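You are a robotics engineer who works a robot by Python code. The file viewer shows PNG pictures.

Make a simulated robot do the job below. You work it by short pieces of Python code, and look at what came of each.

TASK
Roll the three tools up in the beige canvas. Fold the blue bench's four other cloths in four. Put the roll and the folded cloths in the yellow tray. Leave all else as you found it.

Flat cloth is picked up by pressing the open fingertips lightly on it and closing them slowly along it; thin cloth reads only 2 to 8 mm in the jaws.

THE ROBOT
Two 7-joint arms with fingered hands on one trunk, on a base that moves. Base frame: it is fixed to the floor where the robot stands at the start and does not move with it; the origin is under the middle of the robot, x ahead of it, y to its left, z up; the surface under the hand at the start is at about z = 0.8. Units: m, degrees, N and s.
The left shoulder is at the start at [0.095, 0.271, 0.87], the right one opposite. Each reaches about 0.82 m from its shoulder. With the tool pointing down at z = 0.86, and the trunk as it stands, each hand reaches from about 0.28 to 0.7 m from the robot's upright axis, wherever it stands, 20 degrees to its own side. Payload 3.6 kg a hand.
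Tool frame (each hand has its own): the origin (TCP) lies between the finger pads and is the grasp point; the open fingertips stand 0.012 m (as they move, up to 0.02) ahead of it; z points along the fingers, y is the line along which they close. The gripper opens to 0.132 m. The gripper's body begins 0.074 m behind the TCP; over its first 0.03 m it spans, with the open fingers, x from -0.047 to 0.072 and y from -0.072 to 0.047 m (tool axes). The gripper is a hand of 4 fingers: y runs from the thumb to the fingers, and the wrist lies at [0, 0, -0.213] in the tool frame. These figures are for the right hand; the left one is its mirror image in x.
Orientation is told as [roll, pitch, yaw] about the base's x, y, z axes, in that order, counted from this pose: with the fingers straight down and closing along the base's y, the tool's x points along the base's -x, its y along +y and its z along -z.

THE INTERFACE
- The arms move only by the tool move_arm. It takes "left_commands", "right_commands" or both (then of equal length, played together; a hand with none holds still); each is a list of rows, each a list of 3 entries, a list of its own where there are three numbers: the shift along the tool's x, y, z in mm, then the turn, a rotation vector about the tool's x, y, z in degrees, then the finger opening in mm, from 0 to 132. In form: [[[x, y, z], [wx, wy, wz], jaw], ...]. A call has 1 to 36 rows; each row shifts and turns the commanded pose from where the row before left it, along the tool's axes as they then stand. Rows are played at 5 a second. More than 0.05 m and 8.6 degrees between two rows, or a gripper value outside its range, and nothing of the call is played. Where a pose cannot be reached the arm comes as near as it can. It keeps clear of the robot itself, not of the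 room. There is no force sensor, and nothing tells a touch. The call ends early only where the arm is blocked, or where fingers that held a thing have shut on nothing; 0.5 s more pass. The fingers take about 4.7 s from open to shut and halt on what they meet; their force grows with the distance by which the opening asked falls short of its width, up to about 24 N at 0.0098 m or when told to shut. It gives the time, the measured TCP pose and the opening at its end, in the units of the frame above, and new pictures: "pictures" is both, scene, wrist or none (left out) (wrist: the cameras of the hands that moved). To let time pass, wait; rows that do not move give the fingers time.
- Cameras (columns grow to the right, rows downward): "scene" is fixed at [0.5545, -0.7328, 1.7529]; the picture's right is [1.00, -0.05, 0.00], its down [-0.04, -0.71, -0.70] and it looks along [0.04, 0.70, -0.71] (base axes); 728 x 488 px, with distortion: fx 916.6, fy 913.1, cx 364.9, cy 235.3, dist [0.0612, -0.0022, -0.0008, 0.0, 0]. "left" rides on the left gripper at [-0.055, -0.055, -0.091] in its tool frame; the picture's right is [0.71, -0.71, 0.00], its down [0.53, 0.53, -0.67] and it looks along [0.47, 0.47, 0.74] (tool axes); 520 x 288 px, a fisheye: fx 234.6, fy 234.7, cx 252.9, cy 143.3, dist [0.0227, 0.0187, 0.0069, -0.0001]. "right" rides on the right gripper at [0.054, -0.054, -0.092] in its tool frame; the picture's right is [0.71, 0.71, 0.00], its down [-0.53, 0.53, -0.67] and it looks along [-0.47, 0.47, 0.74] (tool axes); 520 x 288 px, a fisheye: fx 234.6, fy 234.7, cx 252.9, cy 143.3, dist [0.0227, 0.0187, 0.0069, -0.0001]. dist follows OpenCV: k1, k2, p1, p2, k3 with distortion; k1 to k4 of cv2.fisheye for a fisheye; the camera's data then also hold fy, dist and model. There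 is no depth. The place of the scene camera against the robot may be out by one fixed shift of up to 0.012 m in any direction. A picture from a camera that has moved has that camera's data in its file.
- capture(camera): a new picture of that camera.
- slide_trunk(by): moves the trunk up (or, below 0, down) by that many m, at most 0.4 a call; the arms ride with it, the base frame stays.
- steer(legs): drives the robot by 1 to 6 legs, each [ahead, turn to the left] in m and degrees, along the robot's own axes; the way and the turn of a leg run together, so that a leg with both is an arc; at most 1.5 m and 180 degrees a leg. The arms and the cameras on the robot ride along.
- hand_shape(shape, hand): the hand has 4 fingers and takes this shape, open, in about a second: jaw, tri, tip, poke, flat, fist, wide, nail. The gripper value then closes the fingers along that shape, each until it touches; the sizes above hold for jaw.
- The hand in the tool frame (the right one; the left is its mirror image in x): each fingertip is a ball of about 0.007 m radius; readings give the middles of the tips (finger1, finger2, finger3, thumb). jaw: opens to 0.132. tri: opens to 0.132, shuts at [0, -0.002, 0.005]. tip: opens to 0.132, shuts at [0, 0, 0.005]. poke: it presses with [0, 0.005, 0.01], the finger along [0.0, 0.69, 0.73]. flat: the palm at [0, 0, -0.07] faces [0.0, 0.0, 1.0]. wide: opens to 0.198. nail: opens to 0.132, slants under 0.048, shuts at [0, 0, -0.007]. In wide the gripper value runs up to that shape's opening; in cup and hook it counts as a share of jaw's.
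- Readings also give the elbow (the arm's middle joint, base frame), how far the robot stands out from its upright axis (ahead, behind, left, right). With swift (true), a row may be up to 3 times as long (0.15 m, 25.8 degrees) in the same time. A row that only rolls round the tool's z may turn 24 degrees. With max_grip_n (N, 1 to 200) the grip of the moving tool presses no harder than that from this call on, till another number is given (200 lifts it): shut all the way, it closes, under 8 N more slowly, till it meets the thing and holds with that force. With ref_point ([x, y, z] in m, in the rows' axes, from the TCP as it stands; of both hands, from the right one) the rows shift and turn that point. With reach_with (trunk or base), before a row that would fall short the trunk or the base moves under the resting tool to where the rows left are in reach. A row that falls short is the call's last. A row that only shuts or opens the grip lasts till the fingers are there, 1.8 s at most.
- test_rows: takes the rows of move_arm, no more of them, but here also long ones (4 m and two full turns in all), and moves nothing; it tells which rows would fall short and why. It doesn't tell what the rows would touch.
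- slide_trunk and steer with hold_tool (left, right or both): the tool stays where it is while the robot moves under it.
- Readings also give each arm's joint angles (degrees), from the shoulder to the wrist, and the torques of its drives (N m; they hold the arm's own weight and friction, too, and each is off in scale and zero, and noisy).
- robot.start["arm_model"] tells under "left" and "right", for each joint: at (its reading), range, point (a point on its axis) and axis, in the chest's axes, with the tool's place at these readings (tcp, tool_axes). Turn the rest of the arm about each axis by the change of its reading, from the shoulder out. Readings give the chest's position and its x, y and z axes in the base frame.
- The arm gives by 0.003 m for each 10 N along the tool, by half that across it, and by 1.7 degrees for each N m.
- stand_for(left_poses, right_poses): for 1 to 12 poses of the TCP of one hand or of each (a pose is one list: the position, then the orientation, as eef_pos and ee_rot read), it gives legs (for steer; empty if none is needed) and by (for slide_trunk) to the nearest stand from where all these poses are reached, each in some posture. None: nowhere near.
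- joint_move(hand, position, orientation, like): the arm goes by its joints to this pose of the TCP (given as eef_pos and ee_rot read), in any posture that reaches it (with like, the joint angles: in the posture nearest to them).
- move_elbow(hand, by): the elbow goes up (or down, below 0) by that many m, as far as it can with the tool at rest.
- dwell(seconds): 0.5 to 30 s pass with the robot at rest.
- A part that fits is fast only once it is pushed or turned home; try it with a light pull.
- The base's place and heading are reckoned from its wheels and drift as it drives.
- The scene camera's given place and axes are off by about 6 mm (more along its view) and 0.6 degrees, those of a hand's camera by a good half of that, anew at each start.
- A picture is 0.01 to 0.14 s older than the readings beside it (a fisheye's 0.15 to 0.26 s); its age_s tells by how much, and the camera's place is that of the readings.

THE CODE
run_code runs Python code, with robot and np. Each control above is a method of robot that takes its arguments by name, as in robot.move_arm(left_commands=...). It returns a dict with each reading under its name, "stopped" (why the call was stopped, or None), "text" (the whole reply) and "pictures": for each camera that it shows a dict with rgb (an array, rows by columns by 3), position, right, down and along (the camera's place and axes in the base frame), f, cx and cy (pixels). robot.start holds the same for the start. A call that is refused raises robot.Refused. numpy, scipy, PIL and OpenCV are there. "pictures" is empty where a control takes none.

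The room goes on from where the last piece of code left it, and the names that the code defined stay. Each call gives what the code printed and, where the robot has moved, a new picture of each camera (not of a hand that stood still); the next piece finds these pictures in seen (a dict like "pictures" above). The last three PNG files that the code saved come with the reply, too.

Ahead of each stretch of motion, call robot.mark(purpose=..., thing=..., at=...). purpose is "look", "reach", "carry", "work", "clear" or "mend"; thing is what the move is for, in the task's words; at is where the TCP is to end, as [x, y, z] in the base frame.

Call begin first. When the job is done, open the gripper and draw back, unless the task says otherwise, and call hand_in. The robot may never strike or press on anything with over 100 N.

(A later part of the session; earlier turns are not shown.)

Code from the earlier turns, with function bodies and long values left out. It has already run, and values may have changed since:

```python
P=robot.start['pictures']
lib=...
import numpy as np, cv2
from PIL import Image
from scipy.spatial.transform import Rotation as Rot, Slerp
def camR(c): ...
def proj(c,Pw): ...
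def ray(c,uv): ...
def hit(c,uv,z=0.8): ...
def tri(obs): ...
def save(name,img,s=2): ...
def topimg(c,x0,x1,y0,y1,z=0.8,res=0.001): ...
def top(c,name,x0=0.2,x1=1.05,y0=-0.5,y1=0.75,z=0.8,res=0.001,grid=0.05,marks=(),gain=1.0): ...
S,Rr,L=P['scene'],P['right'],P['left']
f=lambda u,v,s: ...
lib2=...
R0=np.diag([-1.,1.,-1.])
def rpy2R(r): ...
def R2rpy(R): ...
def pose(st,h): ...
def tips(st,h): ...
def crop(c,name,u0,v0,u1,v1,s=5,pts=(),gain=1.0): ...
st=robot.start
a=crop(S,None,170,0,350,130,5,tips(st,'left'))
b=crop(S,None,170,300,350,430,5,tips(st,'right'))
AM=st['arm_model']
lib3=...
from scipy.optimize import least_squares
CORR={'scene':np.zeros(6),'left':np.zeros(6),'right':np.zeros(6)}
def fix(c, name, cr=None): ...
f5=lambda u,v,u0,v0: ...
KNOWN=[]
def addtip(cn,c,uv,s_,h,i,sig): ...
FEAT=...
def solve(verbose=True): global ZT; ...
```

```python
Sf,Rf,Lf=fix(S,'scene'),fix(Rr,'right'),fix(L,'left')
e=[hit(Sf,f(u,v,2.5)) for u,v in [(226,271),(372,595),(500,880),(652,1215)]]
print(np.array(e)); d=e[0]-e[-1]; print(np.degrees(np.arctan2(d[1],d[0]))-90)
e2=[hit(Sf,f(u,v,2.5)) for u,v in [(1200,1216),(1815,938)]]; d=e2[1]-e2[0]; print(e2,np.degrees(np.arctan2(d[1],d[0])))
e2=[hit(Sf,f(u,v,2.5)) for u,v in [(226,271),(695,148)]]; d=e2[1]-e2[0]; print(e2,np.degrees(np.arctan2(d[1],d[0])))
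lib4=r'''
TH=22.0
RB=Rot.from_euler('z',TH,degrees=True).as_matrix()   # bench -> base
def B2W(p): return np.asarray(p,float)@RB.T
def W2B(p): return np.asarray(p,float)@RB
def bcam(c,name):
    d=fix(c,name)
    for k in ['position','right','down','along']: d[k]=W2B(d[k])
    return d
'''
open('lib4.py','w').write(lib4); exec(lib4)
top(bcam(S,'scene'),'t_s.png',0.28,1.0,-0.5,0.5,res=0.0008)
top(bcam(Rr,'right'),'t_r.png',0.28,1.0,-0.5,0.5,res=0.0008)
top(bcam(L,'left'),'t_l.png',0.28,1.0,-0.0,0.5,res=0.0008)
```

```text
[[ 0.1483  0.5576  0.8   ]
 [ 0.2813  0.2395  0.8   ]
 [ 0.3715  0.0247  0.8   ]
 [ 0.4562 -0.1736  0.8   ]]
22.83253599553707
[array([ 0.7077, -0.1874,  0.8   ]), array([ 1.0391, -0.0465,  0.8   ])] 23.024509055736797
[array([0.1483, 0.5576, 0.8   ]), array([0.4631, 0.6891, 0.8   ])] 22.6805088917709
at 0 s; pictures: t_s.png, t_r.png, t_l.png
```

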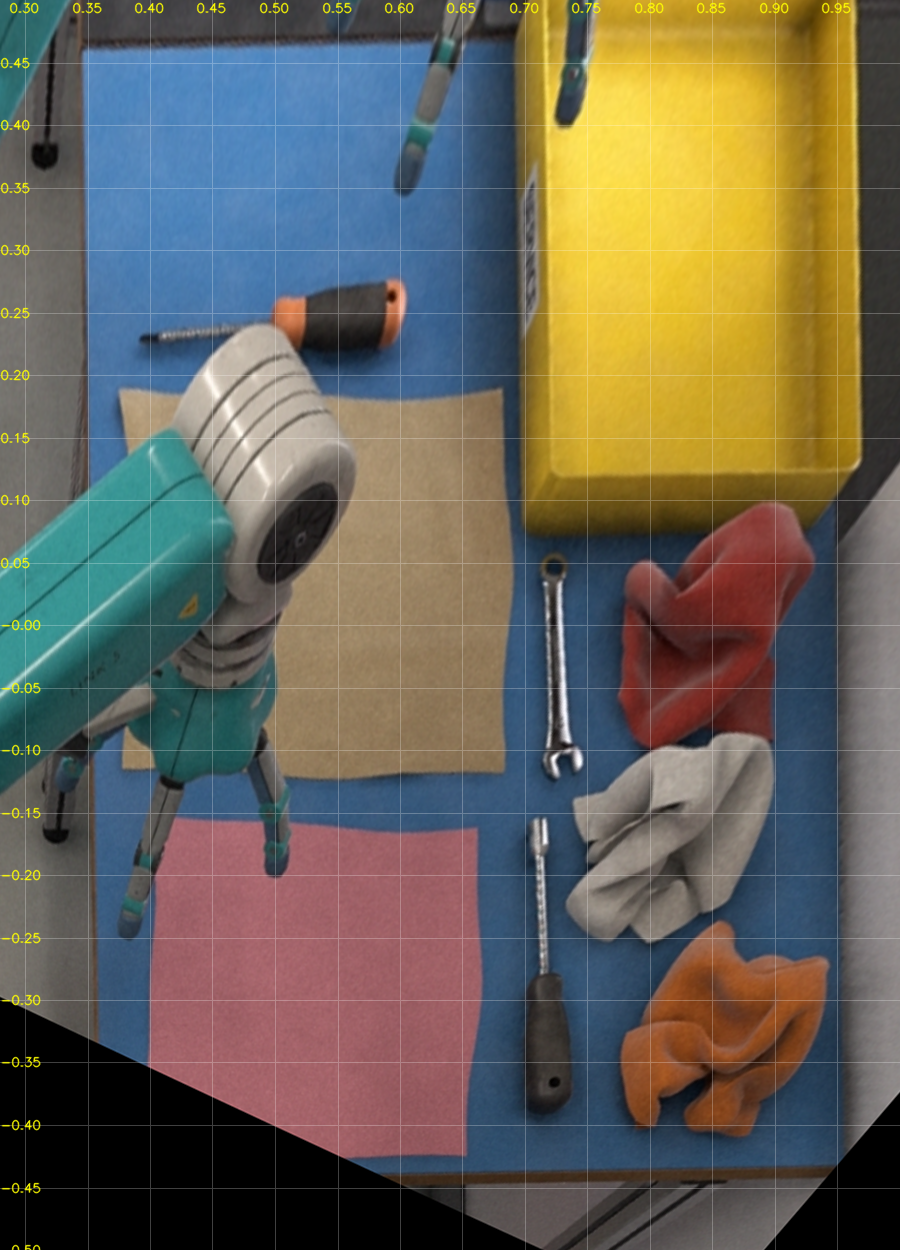

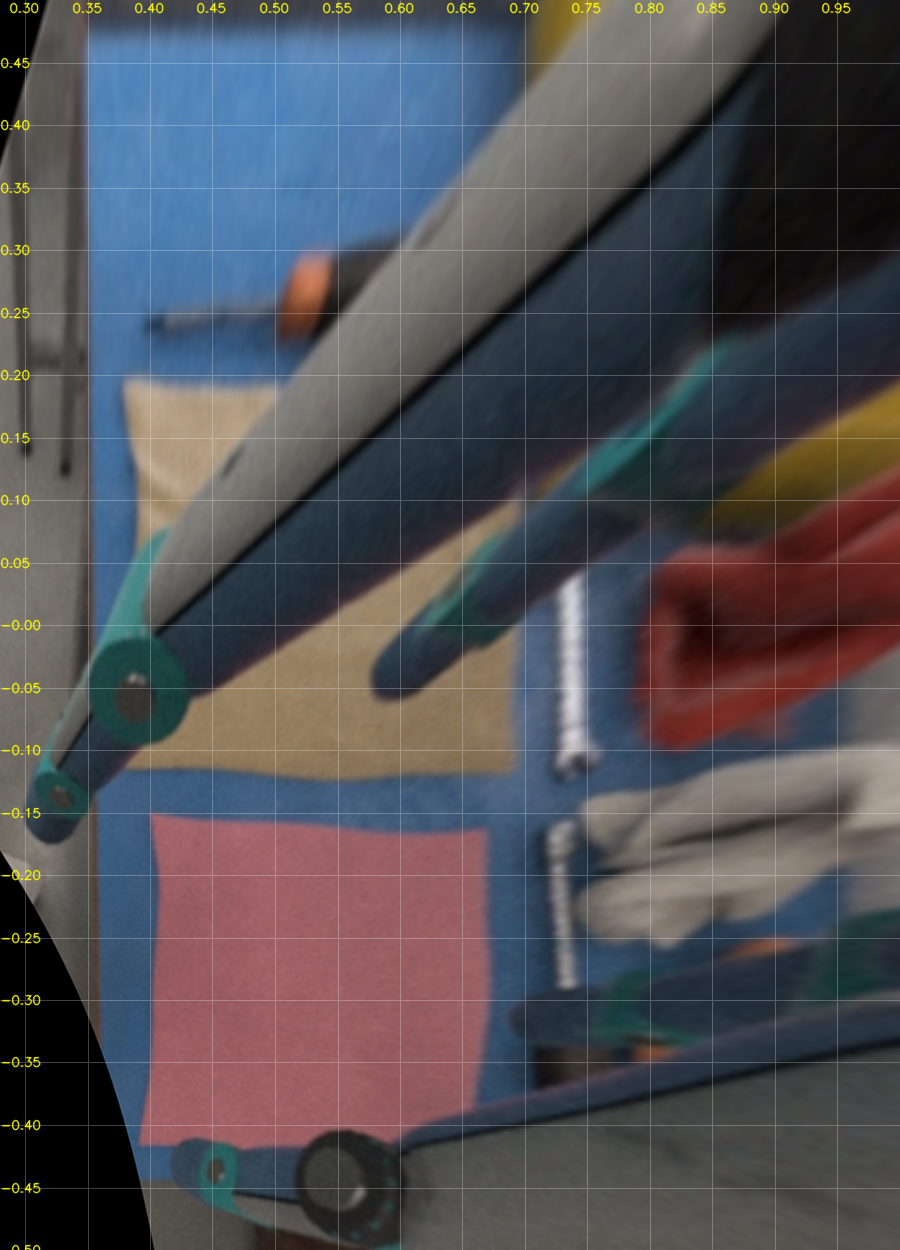

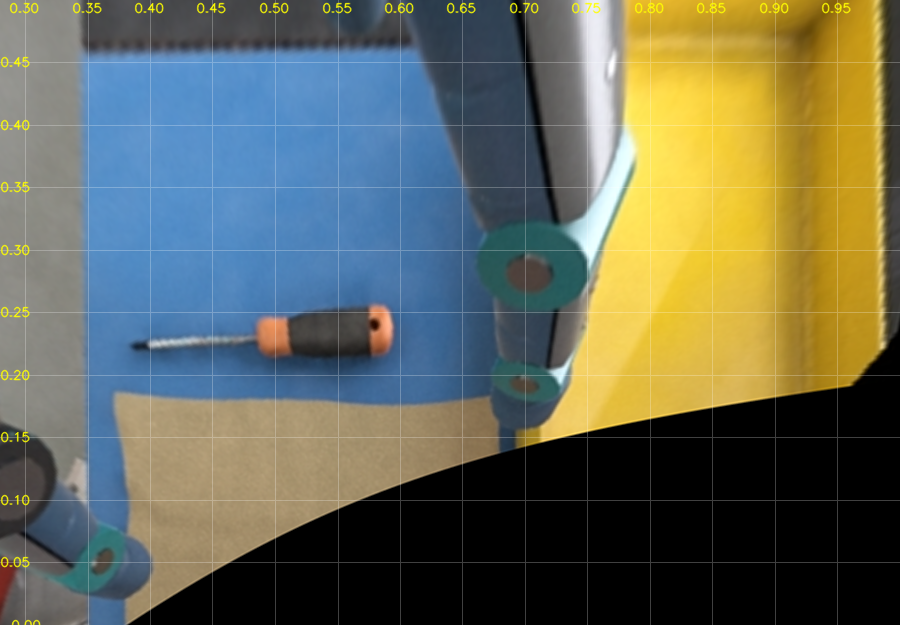

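```python
lib5=r'''
def Rb(yaw=0,tx=0,ty=0):
    # tool orientation in the bench frame: down, turned by yaw, then fingers leaning toward +X by tx and toward +Y by ty
    v=np.radians([ty,-tx,0.])
    return Rot.from_rotvec(v).as_matrix()@Rot.from_euler('z',yaw,degrees=True).as_matrix()@R0
def wpose(p,R): return list(B2W(p))+list(R2rpy(RB@R))
'''
open('lib5.py','w').write(lib5); exec(lib5)
print(Rb(0,30,0)[:,2],Rb(0,0,30)[:,2])
def sf(l,r):
    try:
        o=robot.stand_for(**({'left_poses':[wpose(p,R) for p,R in l]} if l else {}),**({'right_poses':[wpose(p,R) for p,R in r]} if r else {}))
        print(o['text'] if isinstance(o,dict) else o)
    except Exception as e: print('ERR',e)
D=Rb()
sf([((0.39,0.18,.81),D),((0.68,0.18,.81),D),((0.55,0.235,.82),D)],[((0.39,-0.12,.81),D),((0.68,-0.12,.81),D),((0.73,-0.04,.81),D),((0.72,-0.33,.81),D)])
sf([((0.39,0.18,.81),D),((0.68,0.18,.81),D),((0.82,0.3,.85),D),((0.5,0.1,1.15),D)],[((0.39,-0.12,.81),D),((0.85,-0.33,.83),D),((0.5,-0.1,1.15),D)])
sf([((0.39,0.18,.81),D),((0.68,0.18,.81),D),((0.82,0.3,.85),Rb(0,30)),((0.5,0.1,1.15),Rb(0,30))],[((0.39,-0.12,.81),D),((0.85,-0.33,.83),Rb(0,30)),((0.5,-0.1,1.15),Rb(0,30))])
```

```text
[ 0.5    0.    -0.866] [ 0.     0.5   -0.866]
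legs: [[0.0, 33.7], [0.2704, 0.0], [0.0, -3.7]]
by: 0.4
legs: None
by: None
legs: [[0.15, 0.0], [0.0, 30.0]]
by: 0.1
at 0 s; pictures: scene
```

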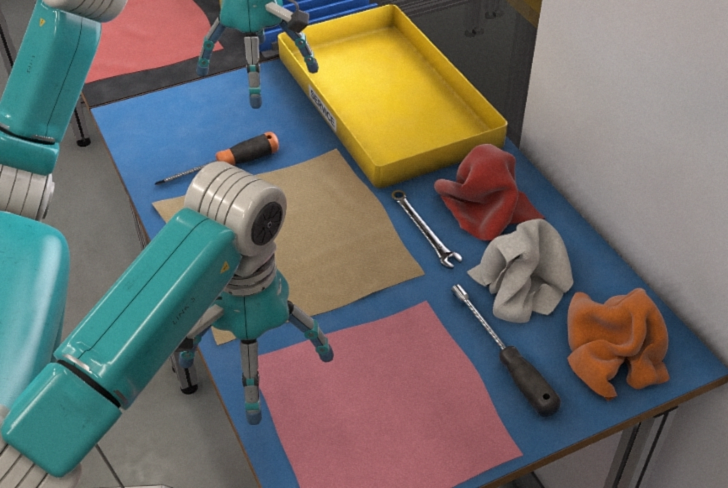

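```python
lib6=r'''
AM=robot.start['arm_model']
def _rod(a,t):
    K=np.array([[0,-a[2],a[1]],[a[2],0,-a[0]],[-a[1],a[0],0]]); return np.eye(3)+np.sin(t)*K+(1-np.cos(t))*K@K
KM={}
for h in ['left','right']:
    m=AM[h]; ax=np.array(m['axis'],float); ax/=np.linalg.norm(ax,axis=1)[:,None]
    U,_,Vt=np.linalg.svd(np.array(m['tool_axes'],float).T)
    KM[h]=(np.array(m['at'],float),np.array(m['range'],float),np.array(m['point'],float),ax,np.array(m['tcp'],float),U@Vt)
def fk(h,q):
    at,rg,pt,ax,tcp,TA=KM[h]; R=np.eye(3); t=np.zeros(3); ps=[];as_=[]
    for i in range(7):
        ps.append(R@pt[i]+t); as_.append(R@ax[i])
        Ri=_rod(ax[i],np.radians(q[i]-at[i])); t=t+R@(pt[i]-Ri@pt[i]); R=R@Ri
    return R@tcp+t,R@TA,np.array(ps),np.array(as_)
def ik(h,p,R,q0,it=60,mid=0.0):
    rg=KM[h][1]; q=np.array(q0,float)
    for k in range(it):
        pp,RR,ps,as_=fk(h,q)
        e=np.concatenate([p-pp,0.25*Rot.from_matrix(R@RR.T).as_rotvec()])
        if np.linalg.norm(e)<3e-4 and (mid==0 or k>12): break
        J=np.vstack([np.cross(as_,pp-ps).T,0.25*as_.T])
        free=np.ones(7,bool)
        for _ in range(3):
            Jf=J*free; Jp=Jf.T@np.linalg.inv(Jf@Jf.T+2e-4*np.eye(6)); dq=Jp@e
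            if mid:
                u=(q-rg.mean(1))/((rg[:,1]-rg[:,0])/2); dq+=(np.eye(7)-Jp@Jf)@(-mid*u**5*free)
            bad=((q<=rg[:,0]+1e-6)&(dq<0))|((q>=rg[:,1]-1e-6)&(dq>0))
            if not (bad&free).any(): break
            free&=~bad
        n=np.abs(dq).max(); dq*=min(1,0.3/(n+1e-9))
        q=np.clip(q+np.degrees(dq),rg[:,0],rg[:,1])
    pp,RR,ps,as_=fk(h,q)
    return q,np.linalg.norm(p-pp)+0.25*np.linalg.norm(Rot.from_matrix(R@RR.T).as_rotvec()),ps
'''
open('lib6.py','w').write(lib6); exec(lib6)
Cp=np.array(st['chest position']); CR=np.array(st['chest axes']).T
for h in ['left','right']:
    p,R,ps,_=fk(h,st[h+'_joint angles']); print(Cp+CR@p,R2rpy(CR@R)); print(Cp+ps@CR.T)
import time
def reachmap(h,cp,cr,R,z=0.81,yaws=(0,)):
    q0=np.array(st[h+'_joint angles'])
    for Y in np.arange(0.4,-0.41,-0.1):
        s='%5.2f '%Y
        for X in np.arange(0.25,0.91,0.05):
            q,e,ps=ik(h,cr.T@(np.array([X,Y,z])-cp),cr.T@R,q0)
            s+=' #' if e<0.002 else ' .'
        print(s)
t0=time.time()
for dz in [0,0.15,0.3]:
    print('dz',dz,' X=0.25..0.9'); reachmap('right',Cp+[0,0,dz],CR,Rb())
print(time.time()-t0)
```

```text
[0.4539 0.3135 1.0442] [-0.0666 -0.2649 -0.2283]
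[[0.0805 0.2146 0.8348]
 [0.095  0.2708 0.8703]
 [0.1279 0.3215 0.9417]
 [0.2251 0.4198 1.1134]
 [0.2994 0.4009 1.1722]
 [0.4529 0.3138 1.2571]
 [0.4531 0.3137 1.2021]]
[ 0.4652 -0.1264  0.9867] [ 0.3804 -0.1253 -0.1607]
[[ 0.0805 -0.2146  0.8348]
 [ 0.0984 -0.2712  0.8681]
 [ 0.1507 -0.2988  0.9406]
 [ 0.2858 -0.3371  1.1105]
 [ 0.3513 -0.2806  1.1536]
 [ 0.4648 -0.1278  1.1996]
 [ 0.4649 -0.1274  1.1447]]
dz 0  X=0.25..0.9
 0.40  . . . . . . . . . . . . . .
 0.30  . . . . . . . . . . . . . .
 0.20  # # # # . . . . . . . . . .
 0.10  # # # # # # # . . . . . . .
 0.00  # # # # # # # # . . . . . .
-0.10  # # # # # # # # # . . . . .
-0.20  . # # # # # # # # . . . . .
-0.30  . # # # # # # # # . . . . .
-0.40  # # # # # # # # # . . . . .
dz 0.15  X=0.25..0.9
 0.40  . . . . . . . . . . . . . .
 0.30  . . . . . . . . . . . . . .
 0.20  # # # # # . . . . . . . . .
 0.10  # # # # # # # . . . . . . .
 0.00  # # # # # # # # . . . . . .
-0.10  . # # # # # # # # . . . . .
-0.20  . . # # # # # # # # . . . .
-0.30  . . # # # # # # # # . . . .
-0.40  . # # # # # # # # . . . . .
dz 0.3  X=0.25..0.9
 0.40  . . . . . . . . . . . . . .
 0.30  . . . . . . . . . . . . . .
 0.20  # # # # # . . . . . . . . .
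 0.10  # # # # # # # . . . . . . .
 0.00  # # # # # # # # . . . . . .
-0.10  # # # # # # # # # . . . . .
-0.20  . # # # # # # # # . . . . .
-0.30  . . # # # # # # # . . . . .
-0.40  . # # # # # # # # . . . . .
4.126122951507568
at 0 s; pictures: none, as the robot has not moved
```

```python
robot.mark(purpose='reach',thing='the three tools on the blue bench',at=[0.46,-0.13,1.18])
r=robot.slide_trunk(by=0.2)
print(r['text']); st=r
```

```text
t: 3.0
left_eef_pos: [0.4556, 0.3138, 1.2419]
left_ee_rot: [-0.1, -0.4, -0.2]
left_gripper_width: 0.132
left_shape: jaw
left_fingertips: [[-0.0731, -0.0001, 0.0051], [0.0004, 0.0726, 0.0056], [0.0721, -0.0005, 0.005], [0.0, -0.0727, 0.0051]]
left_joint angles: [148.8, 59.0, -117.3, 56.3, -45.0, 115.0, -67.8]
left_joint torques: [11.91, -2.05, 3.08, -3.83, -0.04, 0.08, 0.04]
left_elbow: [0.2118, 0.3911, 1.3139]
right_eef_pos: [0.4666, -0.1264, 1.1836]
right_ee_rot: [0.3, -0.2, -0.2]
right_gripper_width: 0.132
right_shape: jaw
right_fingertips: [[0.073, 0.0004, 0.0047], [-0.0001, 0.072, 0.0043], [-0.0717, -0.0004, 0.005], [-0.0001, -0.0724, 0.0045]]
right_joint angles: [128.6, 42.6, -75.3, 61.8, 120.2, -115.0, -34.9]
right_joint torques: [14.25, 3.19, 4.13, -1.45, -0.04, -0.14, -0.17]
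right_elbow: [0.2979, -0.3211, 1.2621]
trunk travel left (down, up): [-0.316, 0.359]
robot x, y, heading: [0.0009, 0.0008, -0.1]
stands out: [0.55, 0.25, 0.46, 0.39]
chest position: [0.0189, 0.0, 1.0391]
chest axes: [[0.9964, 0.0, -0.0848], [0.0, 1.0, 0.0], [0.0848, 0.0, 0.9964]]
at 3 s; pictures: scene, right, left
```

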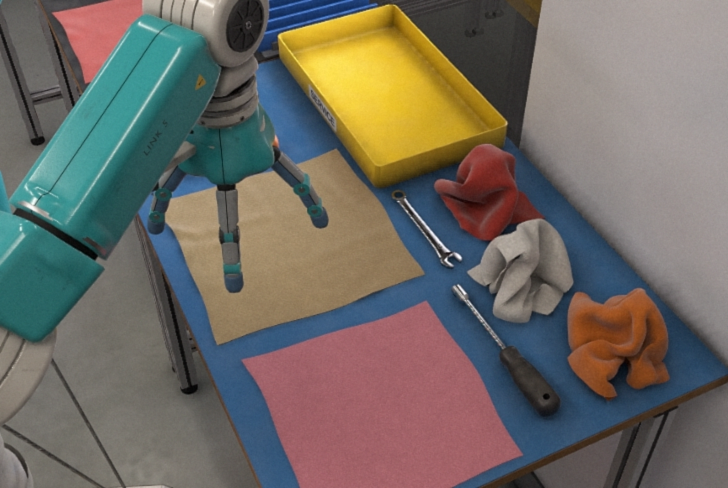

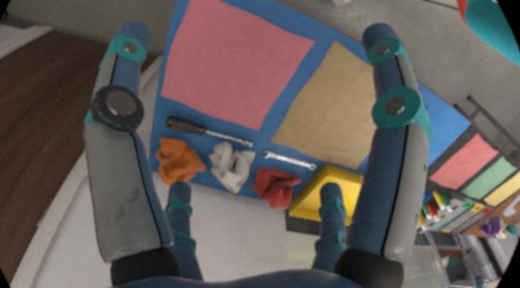

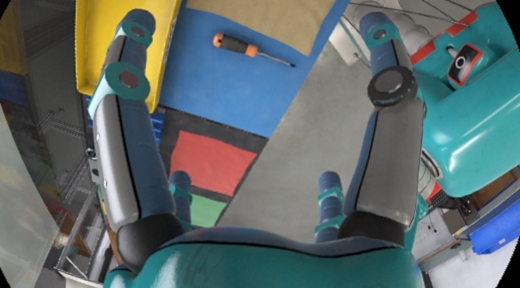

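```python
P1=dict(seen); st1=st
save('l1.png',P1['left']['rgb'],3); save('r1.png',P1['right']['rgb'],3); save('s1.png',P1['scene']['rgb'],2.5)
Sb=bcam(P1['scene'],'scene')
print('feet',hit(Sb,(190,388),0.0),hit(Sb,(83,143),0),hit(Sb,(36,143),0))
print('white thing',hit(Sb,(140,485),0.0),hit(Sb,(140,485),0.2))
```

```text
feet [0.3981 0.4291 0.    ] [0.3779 1.422  0.    ] [0.2522 1.4797 0.    ]
white thing [0.2294 0.2347 0.    ] [0.2304 0.1081 0.2   ]
at 3 s; pictures: l1.png, r1.png, s1.png
```

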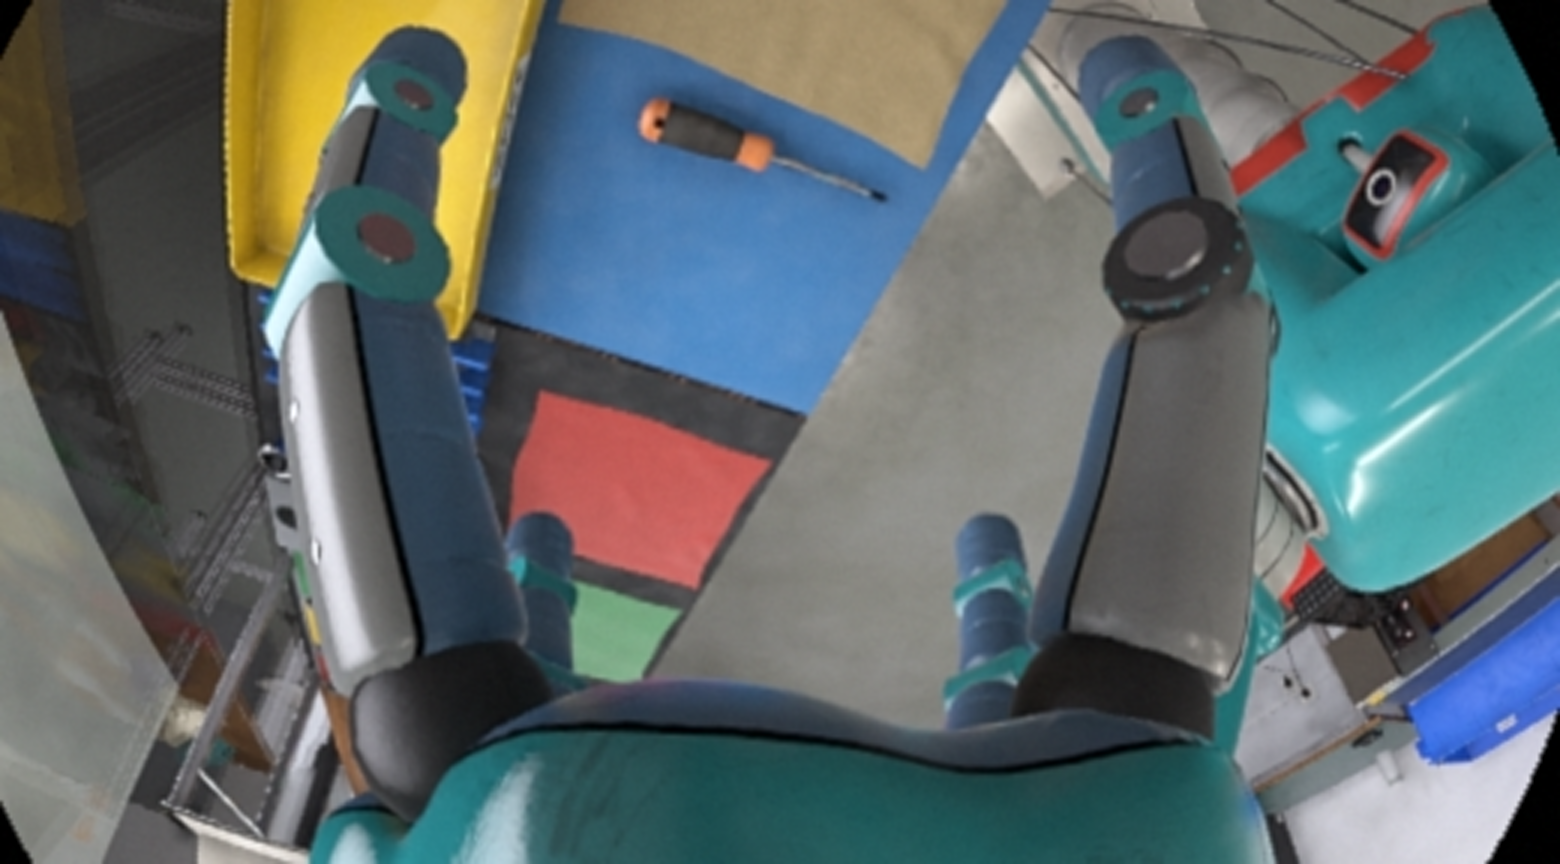

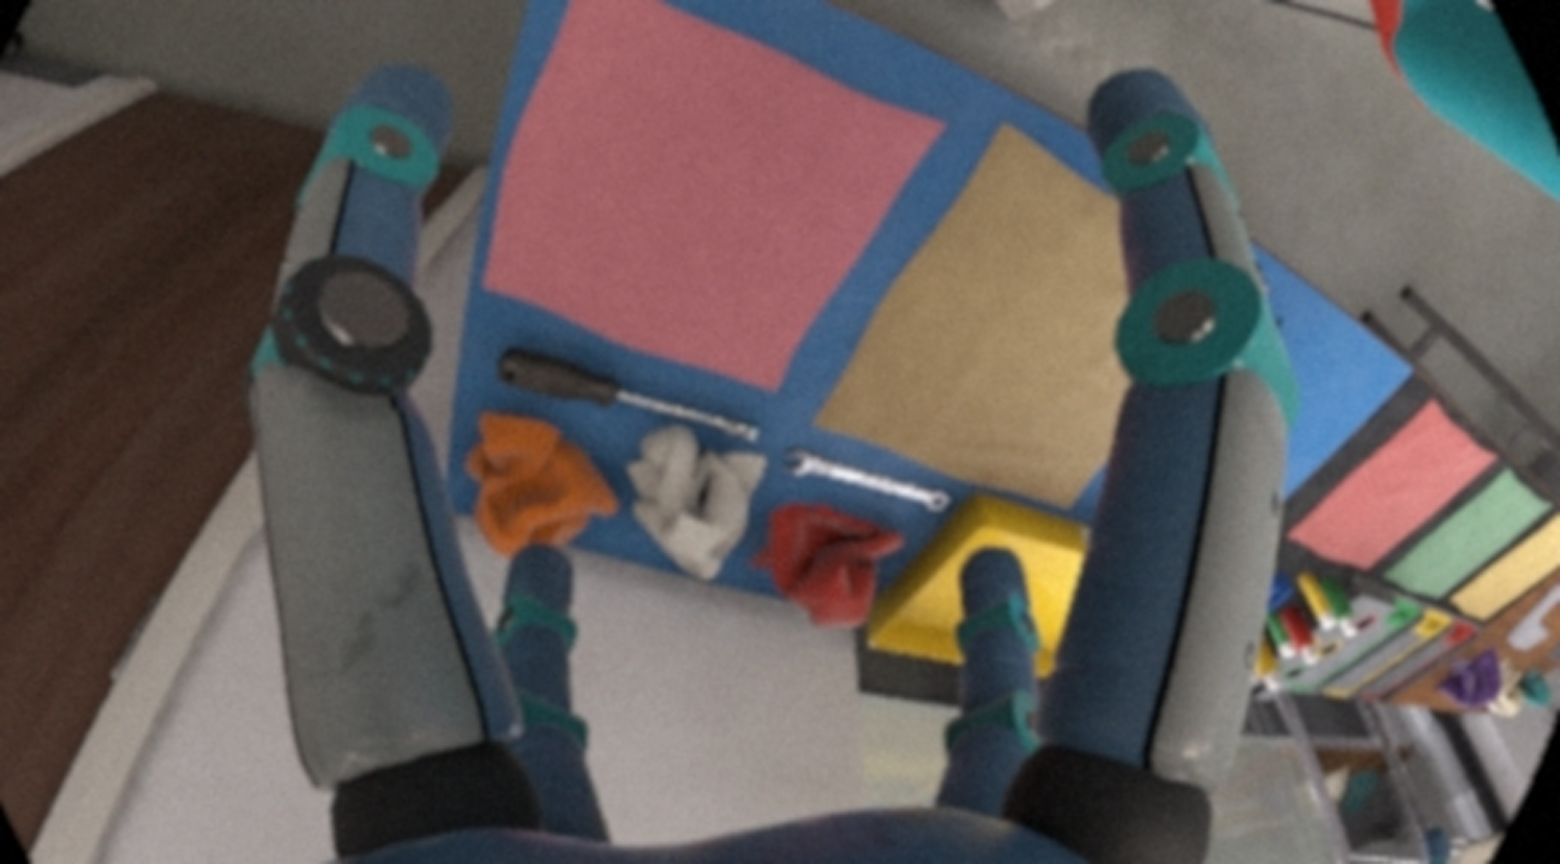

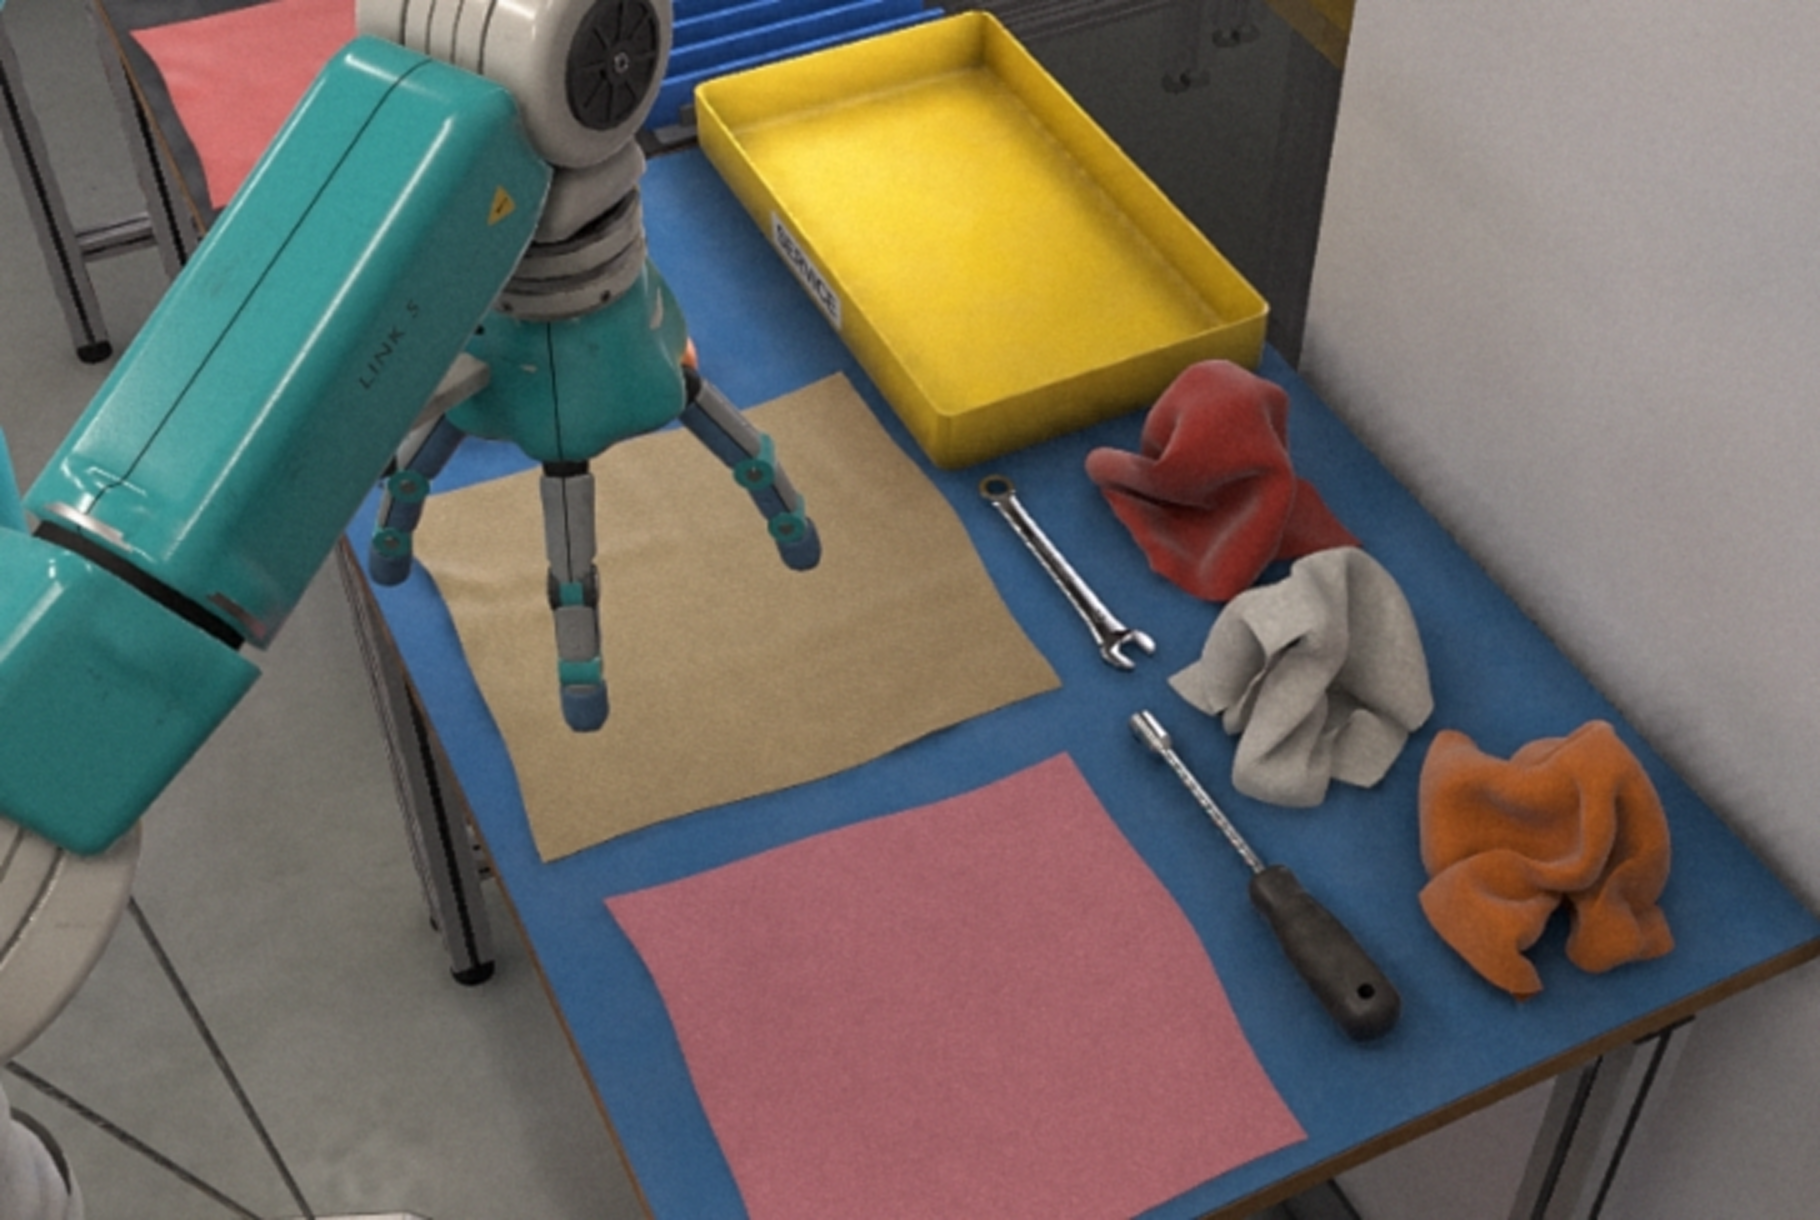

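```python
def chestcam(c,name,s_):
    d=fix(c,name); Cp=np.array(s_['chest position']); CR=np.array(s_['chest axes']).T
    d['position']=CR.T@(d['position']-Cp)
    for k in ['right','down','along']: d[k]=CR.T@d[k]
    return d
c0=chestcam(L,'left',robot.start); c1=chestcam(P1['left'],'left',st1)
print(c0['position'],c1['position'])
for a,b in [((1372,175),(1382,190)),((1408,70),(1403,76)),((1335,131),(1348,149))]:
    print(tri([(c0,f(*a,3)),(c1,f(*b,3))]))
S1=fix(P1['scene'],'scene'); L1=fix(P1['left'],'left')
for uv in [(130,900),(310,1215),(10,1065),(250,1215),(80,1200)]:
    r_=ray(S1,f(*uv,2.5)); print(uv,[np.round(S1['position']+r_*(y-S1['position'][1])/r_[1],3) for y in (-0.1,0,0.1,0.2)])
for uv in [(1055,12),(1403,76),(1270,2),(1335,2),(985,120),(1045,197)]:
    print(uv,[np.round(hit(L1,f(*uv,3),z),3) for z in (0.2,0.5,0.8)])
Cp=np.array(st['chest position']); CR=np.array(st['chest axes']).T
reachmap('right',Cp+[0.13,0,0],CR,Rb()); print(); reachmap('right',Cp+[0.13,0,0],CR,Rb(0,30)); print(); reachmap('right',Cp+[0.13,0,0],CR,Rb(0,0),z=1.1)
```

```text
[0.3382 0.2631 0.4149] [0.462  0.2634 0.3373]
(array([ 0.0522,  0.0022, -0.1404]), [0.0010854180181754563, 0.001085604784747307])
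(array([ 0.0735, -0.1105, -0.2213]), [0.005122892539483679, 0.005123205234355016])
(array([ 0.0978,  0.0121, -0.1513]), [0.0007086916776271675, 0.0007092730470227965])
(130, 900) [array([ 0.244, -0.1  ,  0.957]), array([0.195, 0.   , 0.829]), array([0.146, 0.1  , 0.701]), array([0.096, 0.2  , 0.573])]
(310, 1215) [array([ 0.271, -0.1  ,  0.69 ]), array([0.227, 0.   , 0.519]), array([0.182, 0.1  , 0.348]), array([0.137, 0.2  , 0.178])]
(10, 1065) [array([ 0.162, -0.1  ,  0.838]), array([0.099, 0.   , 0.691]), array([0.037, 0.1  , 0.544]), array([-0.025,  0.2  ,  0.396])]
(250, 1215) [array([ 0.242, -0.1  ,  0.693]), array([0.192, 0.   , 0.523]), array([0.143, 0.1  , 0.353]), array([0.094, 0.2  , 0.182])]
(80, 1200) [array([ 0.163, -0.1  ,  0.717]), array([0.101, 0.   , 0.55 ]), array([0.039, 0.1  , 0.384]), array([-0.023,  0.2  ,  0.217])]
(1055, 12) [array([0.089, 0.027, 0.2  ]), array([0.2 , 0.09, 0.5 ]), array([0.31 , 0.152, 0.8  ])]
(1403, 76) [array([-0.433, -0.535,  0.2  ]), array([-0.185, -0.324,  0.5  ]), array([ 0.064, -0.113,  0.8  ])]
(1270, 2) [array([-0.129, -0.318,  0.2  ]), array([ 0.039, -0.164,  0.5  ]), array([ 0.207, -0.011,  0.8  ])]
(1335, 2) [array([-0.207, -0.441,  0.2  ]), array([-0.018, -0.255,  0.5  ]), array([ 0.171, -0.069,  0.8  ])]
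(985, 120) [array([0.016, 0.23 , 0.2  ]), array([0.146, 0.239, 0.5  ]), array([0.276, 0.248, 0.8  ])]
(1045, 197) [array([-0.174,  0.228,  0.2  ]), array([0.006, 0.237, 0.5  ]), array([0.186, 0.247, 0.8  ])]
 0.40  . . . . . . . . . . . . . .
 0.30  . . . . . . . . . . . . . .
 0.20  # # # # # # # . . . . . . .
 0.10  # # # # # # # # # . . . . .
 0.00  # # # # # # # # # # . . . .
-0.10  . . # # # # # # # # # . . .
-0.20  . . . . # # # # # # # . . .
-0.30  . . . . # # # # # # # . . .
-0.40  . . . # # # # # # # # . . .

 0.40  . . . . . . . . . . . . . .
 0.30  . . . . . . . . . . . . . .
 0.20  . . # # # # # # # . . . . .
 0.10  # # # # # # # # # # # . . .
 0.00  # # # # # # # # # # # # . .
-0.10  . . . . # # # # # # # # # .
-0.20  . . . . . . # # # # # # # .
-0.30  . . . . . . # # # # # # # .
-0.40  . . . . . # # # # # # # # .

 0.40  . . . . . . . . . . . . . .
 0.30  . . . . . . . . . . . . . .
 0.20  # # # # # . . . . . . . . .
 0.10  # # # # # # # . . . . . . .
 0.00  # # # # # # # # # . . . . .
-0.10  # # # # # # # # # # . . . .
-0.20  # # # # # # # # # # . . . .
-0.30  # # # # # # # # # # . . . .
-0.40  # # # # # # # # # # . . . .
at 3 s; pictures: none, as the robot has not moved
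```

```python
# add the new views to the calibration before the base moves
S1r,R1r,L1r=P1['scene'],P1['right'],P1['left']
for uv,i in [((389,563),0),((799,548),2),((585,707),3)]: addtip('scene',S1r,f(*uv,2.5),st1,'right',i,1.)
FEAT[0][1].append(('right',R1r,f(779,390,3))); FEAT[1][1].append(('right',R1r,f(815,425,3)))
FEAT[2][1].append(('left',L1r,f(927,169,3))); FEAT[3][1].append(('left',L1r,f(888,198,3))); FEAT[4][1].append(('left',L1r,f(660,122,3)))
FEAT[5][1].append(('left',L1r,f(806,415,3))); FEAT[5][1].append(('right',R1r,f(1414,370,3)))
FEAT+=[(0.002,[('scene',S1r,f(604,900,2.5)),('right',Rr,f(1040,265,3)),('right',R1r,f(948,124,3))]),
       (0.002,[('scene',S1r,f(1307,1138,2.5)),('right',R1r,f(484,288,3))]),
       (0.002,[('scene',S1r,f(543,862,2.5)),('right',R1r,f(1004,122,3))]),
       (0.002,[('scene',S1r,f(842,371,2.5)),('right',R1r,f(1072,507,3)),('left',L1r,f(558,22,3))]),
       (None,[('scene',S1r,f(996,489,2.5)),('right',R1r,f(936,498,3))])]
s=solve()
print(W2B(s.x[27:].reshape(-1,3)))
robot.mark(purpose='reach',thing='the three tools on the blue bench',at=[0.61,0.11,1.18])
r=robot.steer(legs=[[0,22.1],[0.145,0]])
print(r['text']); st=r
```

```text
scene [-0.0064 -0.0056  0.0112] [ 0.4083 -0.0584  0.1121]
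left [-0.0016  0.0047  0.001 ] [-0.4159  0.2086 -0.2863]
right [ 0.     -0.0017  0.0037] [ 0.1112 -0.5108 -0.1978]
ZT 0.8025812988505302 tipoff [ 0.0009 -0.0007] armoff [ 0.0018  0.0002  0.0009 -0.0012 -0.0006 -0.0011]
[[ 0.6723  0.0941  0.8046]
 [ 0.6752  0.1429  0.8045]
 [ 0.2791  0.311   0.8048]
 [ 0.2815  0.3485  0.8102]
 [ 0.4548  0.4232  0.8357]
 [ 0.1504  0.5569  0.8024]
 [ 0.4261  0.0068  0.8045]
 [ 0.7615 -0.1505  0.8046]
 [ 0.3939  0.0326  0.8046]
 [ 0.5607  0.4253  0.8046]
 [ 0.6499  0.2911  0.8191]]
[-0.8 -0.7  1.1  1.  -0.1  0.3 -0.5  1.6  0.3 -1.5  0.7 -1.   0.  -0.6  1.2  0.4 -1.8 -0.7  0.3  0.4 -0.4  0.9  0.1  0.5 -0.6 -0.3 -0.5 -0.3 -0.1 -0.3  0.7
 -0.4 -1.  -0.  -0.7 -0.1 -0.   0.7 -0.1 -0.1  0.4  0.5  0.2 -0.4 -1.6 -0.2 -0.2 -0.6 -0.1 -0.3  0.4  0.4 -0.6  0.4 -0.2 -0.8 -0.2  0.1  0.5  0.3  0.2  0.
 -0.1  0.2 -0.  -0.1  0.   0.5 -0.   0.1  0.2  0.3  0.8  0.1 -0.5  0.2 -0.   0.2 -0.1 -0.   0.6 -0.4 -0.7 -0.4  0.4 -0.2  0.   0.4  0.  -0.7  0.2 -0.3  0.2
  0.1  0.2  0.3 -0.1 -0.2 -0.2  0.5 -0.4  0.9  0.7 -2.6 -0.3  0.6  0.6 -0.1 -0.1 -0.1 -0.2 -0.2 -0.1 -0.  -0.4  0.1 -0.   0.1 -0.1 -0.1 -0.3  0.   0.1  0.2
  0.3  0.1  0.1 -0.3  0.2 -0.4  0.1 -0.3  0.  -0.   0.3  0.3  0.7]
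sd ZT 0.0030270072299617996
[[ 0.6586 -0.1646  0.8046]
 [ 0.6796 -0.1205  0.8045]
 [ 0.3753  0.1838  0.8048]
 [ 0.3915  0.2177  0.8102]
 [ 0.5803  0.222   0.8357]
 [ 0.348   0.46    0.8024]
 [ 0.3976 -0.1533  0.8045]
 [ 0.6496 -0.4248  0.8046]
 [ 0.3774 -0.1173  0.8046]
 [ 0.6792  0.1843  0.8046]
 [ 0.7116  0.0265  0.8191]]
t: 6.1
left_eef_pos: [0.4408, 0.5075, 1.2423]
left_ee_rot: [-0.1, -0.3, 22.1]
left_gripper_width: 0.132
left_shape: jaw
left_fingertips: [[-0.0731, -0.0001, 0.0051], [0.0004, 0.0726, 0.0056], [0.0721, -0.0005, 0.005], [0.0, -0.0727, 0.0051]]
left_joint angles: [148.7, 58.9, -117.2, 56.0, -45.0, 115.2, -67.9]
left_joint torques: [11.57, -1.27, 2.83, -3.34, -0.01, -0.07, 0.13]
left_elbow: [0.1869, 0.486, 1.314]
right_eef_pos: [0.6177, 0.1046, 1.185]
right_ee_rot: [0.3, -0.1, 22.1]
right_gripper_width: 0.132
right_shape: jaw
right_fingertips: [[0.073, 0.0004, 0.0047], [-0.0001, 0.072, 0.0043], [-0.0717, -0.0004, 0.005], [-0.0001, -0.0724, 0.0045]]
right_joint angles: [128.6, 42.5, -75.2, 61.5, 120.2, -115.3, -34.9]
right_joint torques: [13.75, 4.15, 3.95, -1.22, -0.1, -0.02, -0.13]
right_elbow: [0.5361, -0.1388, 1.262]
trunk travel left (down, up): [-0.316, 0.359]
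robot x, y, heading: [0.14, 0.0501, 22.3]
stands out: [0.55, 0.26, 0.46, 0.39]
chest position: [0.1557, 0.0515, 1.0391]
chest axes: [[0.9218, 0.3783, -0.0846], [-0.3797, 0.9251, -0.0003], [0.0782, 0.0324, 0.9964]]
at 6 s; pictures: scene, right, left
```

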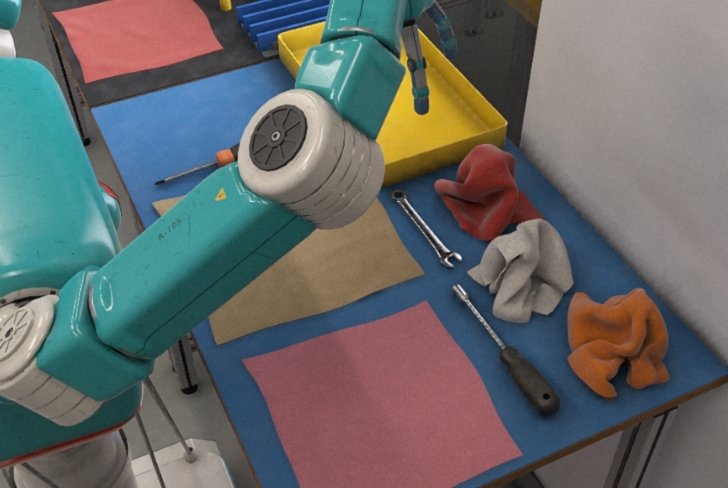

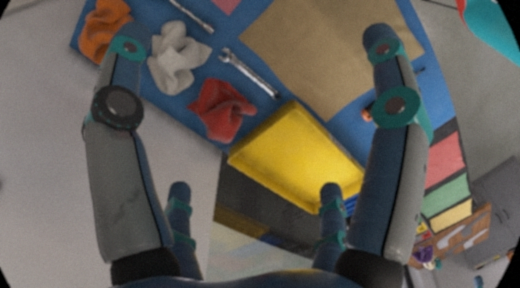

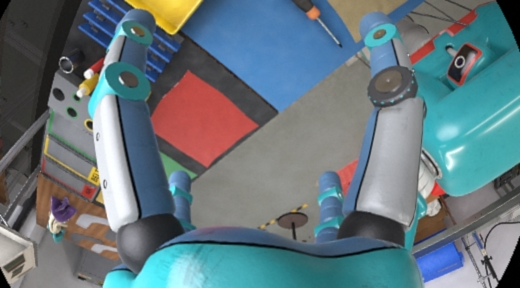

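```python
lib7=r'''
from scipy.interpolate import PchipInterpolator, CubicHermiteSpline
HS=['left','right']
def bpose(s_,h):
    p,R=pose(s_,h); return W2B(p),RB.T@R
CMD={}
def sync(hs=HS,jaw=False):
    for h in hs:
        p,R=bpose(st,h); CMD[h]=[p,R,(st[h+'_gripper_width']*1000 if (jaw or h not in CMD) else CMD[h][2])]
def traj(h,wps,start=None):
    """wps: (rows, p|None, R|None, jaw|None); smooth through the points, at rest at both ends"""
    p0,Ra,j0=start or CMD[h]; T=[0];Ps=[np.array(p0,float)];Rs=[Ra];Js=[j0]
    for n,p,R,j in wps:
        T.append(T[-1]+n); Ps.append(Ps[-1] if p is None else np.array(p,float)); Rs.append(Rs[-1] if R is None else R); Js.append(Js[-1] if j is None else j)
    T=np.array(T,float); t=np.arange(1,T[-1]+1)
    def sm(Y):
        Y=np.array(Y,float); d=PchipInterpolator(T,Y,axis=0).derivative()(T)
        d[0]=0.5*(Y[1]-Y[0])/(T[1]-T[0]); d[-1]=0.4*(Y[-1]-Y[-2])/(T[-1]-T[-2])
        return CubicHermiteSpline(T,Y,d,axis=0)(t)
    P_=sm(Ps)
    ang=np.concatenate([[0],np.cumsum([Rot.from_matrix(Rs[i+1]@Rs[i].T).magnitude()+1e-9 for i in range(len(Rs)-1)])])
    R_=Slerp(ang,Rot.from_matrix(np.array(Rs)))(np.clip(0.5*sm(ang)+0.5*np.interp(t,T,ang),0,ang[-1])).as_matrix()
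    J_=np.interp(t,T,Js)
    return [(P_[i],R_[i],J_[i]) for i in range(len(t))]
def torows(h,tr,start=None):
    p,R,_=start or CMD[h]; rows=[]
    for q,S_,j in tr:
        rows.append([list(map(float,R.T@(q-p)*1000)),list(map(float,np.degrees(Rot.from_matrix(R.T@S_).as_rotvec()))),float(np.clip(j,0,JMAX[h]))]); p,R=q,S_
    return rows
JMAX={'left':132,'right':132}
def chestB(s_=None):
    s_=s_ or st
    return W2B(s_['chest position']),RB.T@np.array(s_['chest axes']).T
def myck(h,tr,every=3,q=None):
    cp,cr=chestB(); q=np.array(st[h+'_joint angles']) if q is None else q; out=[]
    for i,(p,R,j) in enumerate(tr):
        q,e,ps=ik(h,cr.T@(p-cp),cr.T@R,q,mid=0.05)
        if e>0.002 or i%every==0 or i==len(tr)-1: print(h[0],i,np.round(p,3),np.round(q),'elbow',np.round(cp+cr@ps[3],2),'ERR %.3f'%e if e>0.002 else '')
    return q
def prep(l=None,r=None):
    tr={}
    for h,w in (('left',l),('right',r)):
        if w is not None: tr[h]=w if (len(w[0])==3) else traj(h,w)
    n=max(len(v) for v in tr.values())
    for h in tr: tr[h]=list(tr[h])+[tr[h][-1]]*(n-len(tr[h]))
    return tr,n
def test(l=None,r=None,mine=False):
    tr,n=prep(l,r); rows={h:torows(h,tr[h]) for h in tr}
    for h in rows:
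        print(h,'rows',n,'max step %.1f mm %.1f deg'%(max(np.linalg.norm(x[0]) for x in rows[h]),max(np.linalg.norm(x[1]) for x in rows[h])))
        if mine: myck(h,tr[h])
    k=int(np.ceil(n/36)); idx=list(range(n-1,-1,-k))[::-1]
    o=robot.test_rows(**{h+'_commands':torows(h,[tr[h][i] for i in idx]) for h in tr}); print(o['text'])
def show(hs=HS):
    for h in hs:
        p,R=bpose(st,h); e=Rot.from_matrix(R@CMD[h][1].T).as_rotvec()
        print(h,'p',np.round(p,4),'err mm',np.round((p-CMD[h][0])*1000,1),'deg',np.round(np.degrees(e),1),'w',st[h+'_gripper_width'],st[h+'_shape'],'q',np.round(st[h+'_joint angles']),'tau',st[h+'_joint torques'])
HIST=[]
def go(l=None,r=None,pictures=None,quiet=False,**kw):
    global st
    tr,n=prep(l,r); rows={h:torows(h,tr[h]) for h in tr}
    k=int(np.ceil(n/36)); cuts=np.round(np.linspace(0,n,k+1)).astype(int)
    if not kw.get('swift'):
        for h in rows:
            for x in rows[h]:
                assert np.linalg.norm(x[0])<=50 and np.linalg.norm(x[1])<=8.6,('step',h,x)
    for a,b in zip(cuts[:-1],cuts[1:]):
        o=robot.move_arm(**{h+'_commands':rows[h][a:b] for h in rows},pictures=(pictures if (pictures and b==n) else 'none'),**kw)
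        st=o; HIST.append(o)
        for h in tr: CMD[h]=[tr[h][b-1][0],tr[h][b-1][1],float(np.clip(tr[h][b-1][2],0,JMAX[h]))]
        if o['stopped']:
            print('STOPPED:',o['stopped']); print(o['text'][:400]); show(list(tr)); sync(list(tr)); raise RuntimeError('stopped')
    if not quiet: print('t',st['t']); show(list(tr))
    return o
def shape(s_,h):
    global st
    st=robot.hand_shape(shape=s_,hand=h); JMAX[h]=198 if s_=='wide' else 132; CMD[h][2]=JMAX[h]
    print(h,s_,st[h+'_gripper_width'],st[h+'_fingertips'])
def cap(n): return bcam(robot.capture(camera=n)['pictures'][n],n)
'''
open('lib7.py','w').write(lib7); exec(lib7)
sync(); show()
P2=dict(seen); st2=st
print(chestB())
top(bcam(seen['right'],'right'),'t_r.png',0.3,1.0,-0.45,0.45,z=0.804,res=0.001,marks=W2B(s.x[27:].reshape(-1,3)))
top(bcam(seen['left'],'left'),'t_l.png',0.3,0.8,0.1,0.8,z=0.804,res=0.001,marks=W2B(s.x[27:].reshape(-1,3)))
save('r2.png',seen['right']['rgb'],3)
print(seen['scene']['position'],seen['scene']['along'])
```

```text
left p [0.5988 0.3054 1.2423] err mm [0. 0. 0.] deg [0. 0. 0.] w 0.132 jaw q [ 149.   59. -117.   56.  -45.  115.  -68.] tau [11.57, -1.27, 2.83, -3.34, -0.01, -0.07, 0.13]
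right p [ 0.6119 -0.1344  1.185 ] err mm [0. 0. 0.] deg [0. 0. 0.] w 0.132 jaw q [ 129.   42.  -75.   62.  120. -115.  -35.] tau [13.75, 4.15, 3.95, -1.22, -0.1, -0.02, -0.13]
(array([ 0.1637, -0.0106,  1.0391]), array([[ 0.9964, -0.0055,  0.0846],
       [ 0.0054,  1.    ,  0.0007],
       [-0.0846, -0.0003,  0.9964]]))
[ 0.5545 -0.7328  1.7529] [ 0.0365  0.7016 -0.7116]
at 6 s; pictures: t_r.png, t_l.png, r2.png
```

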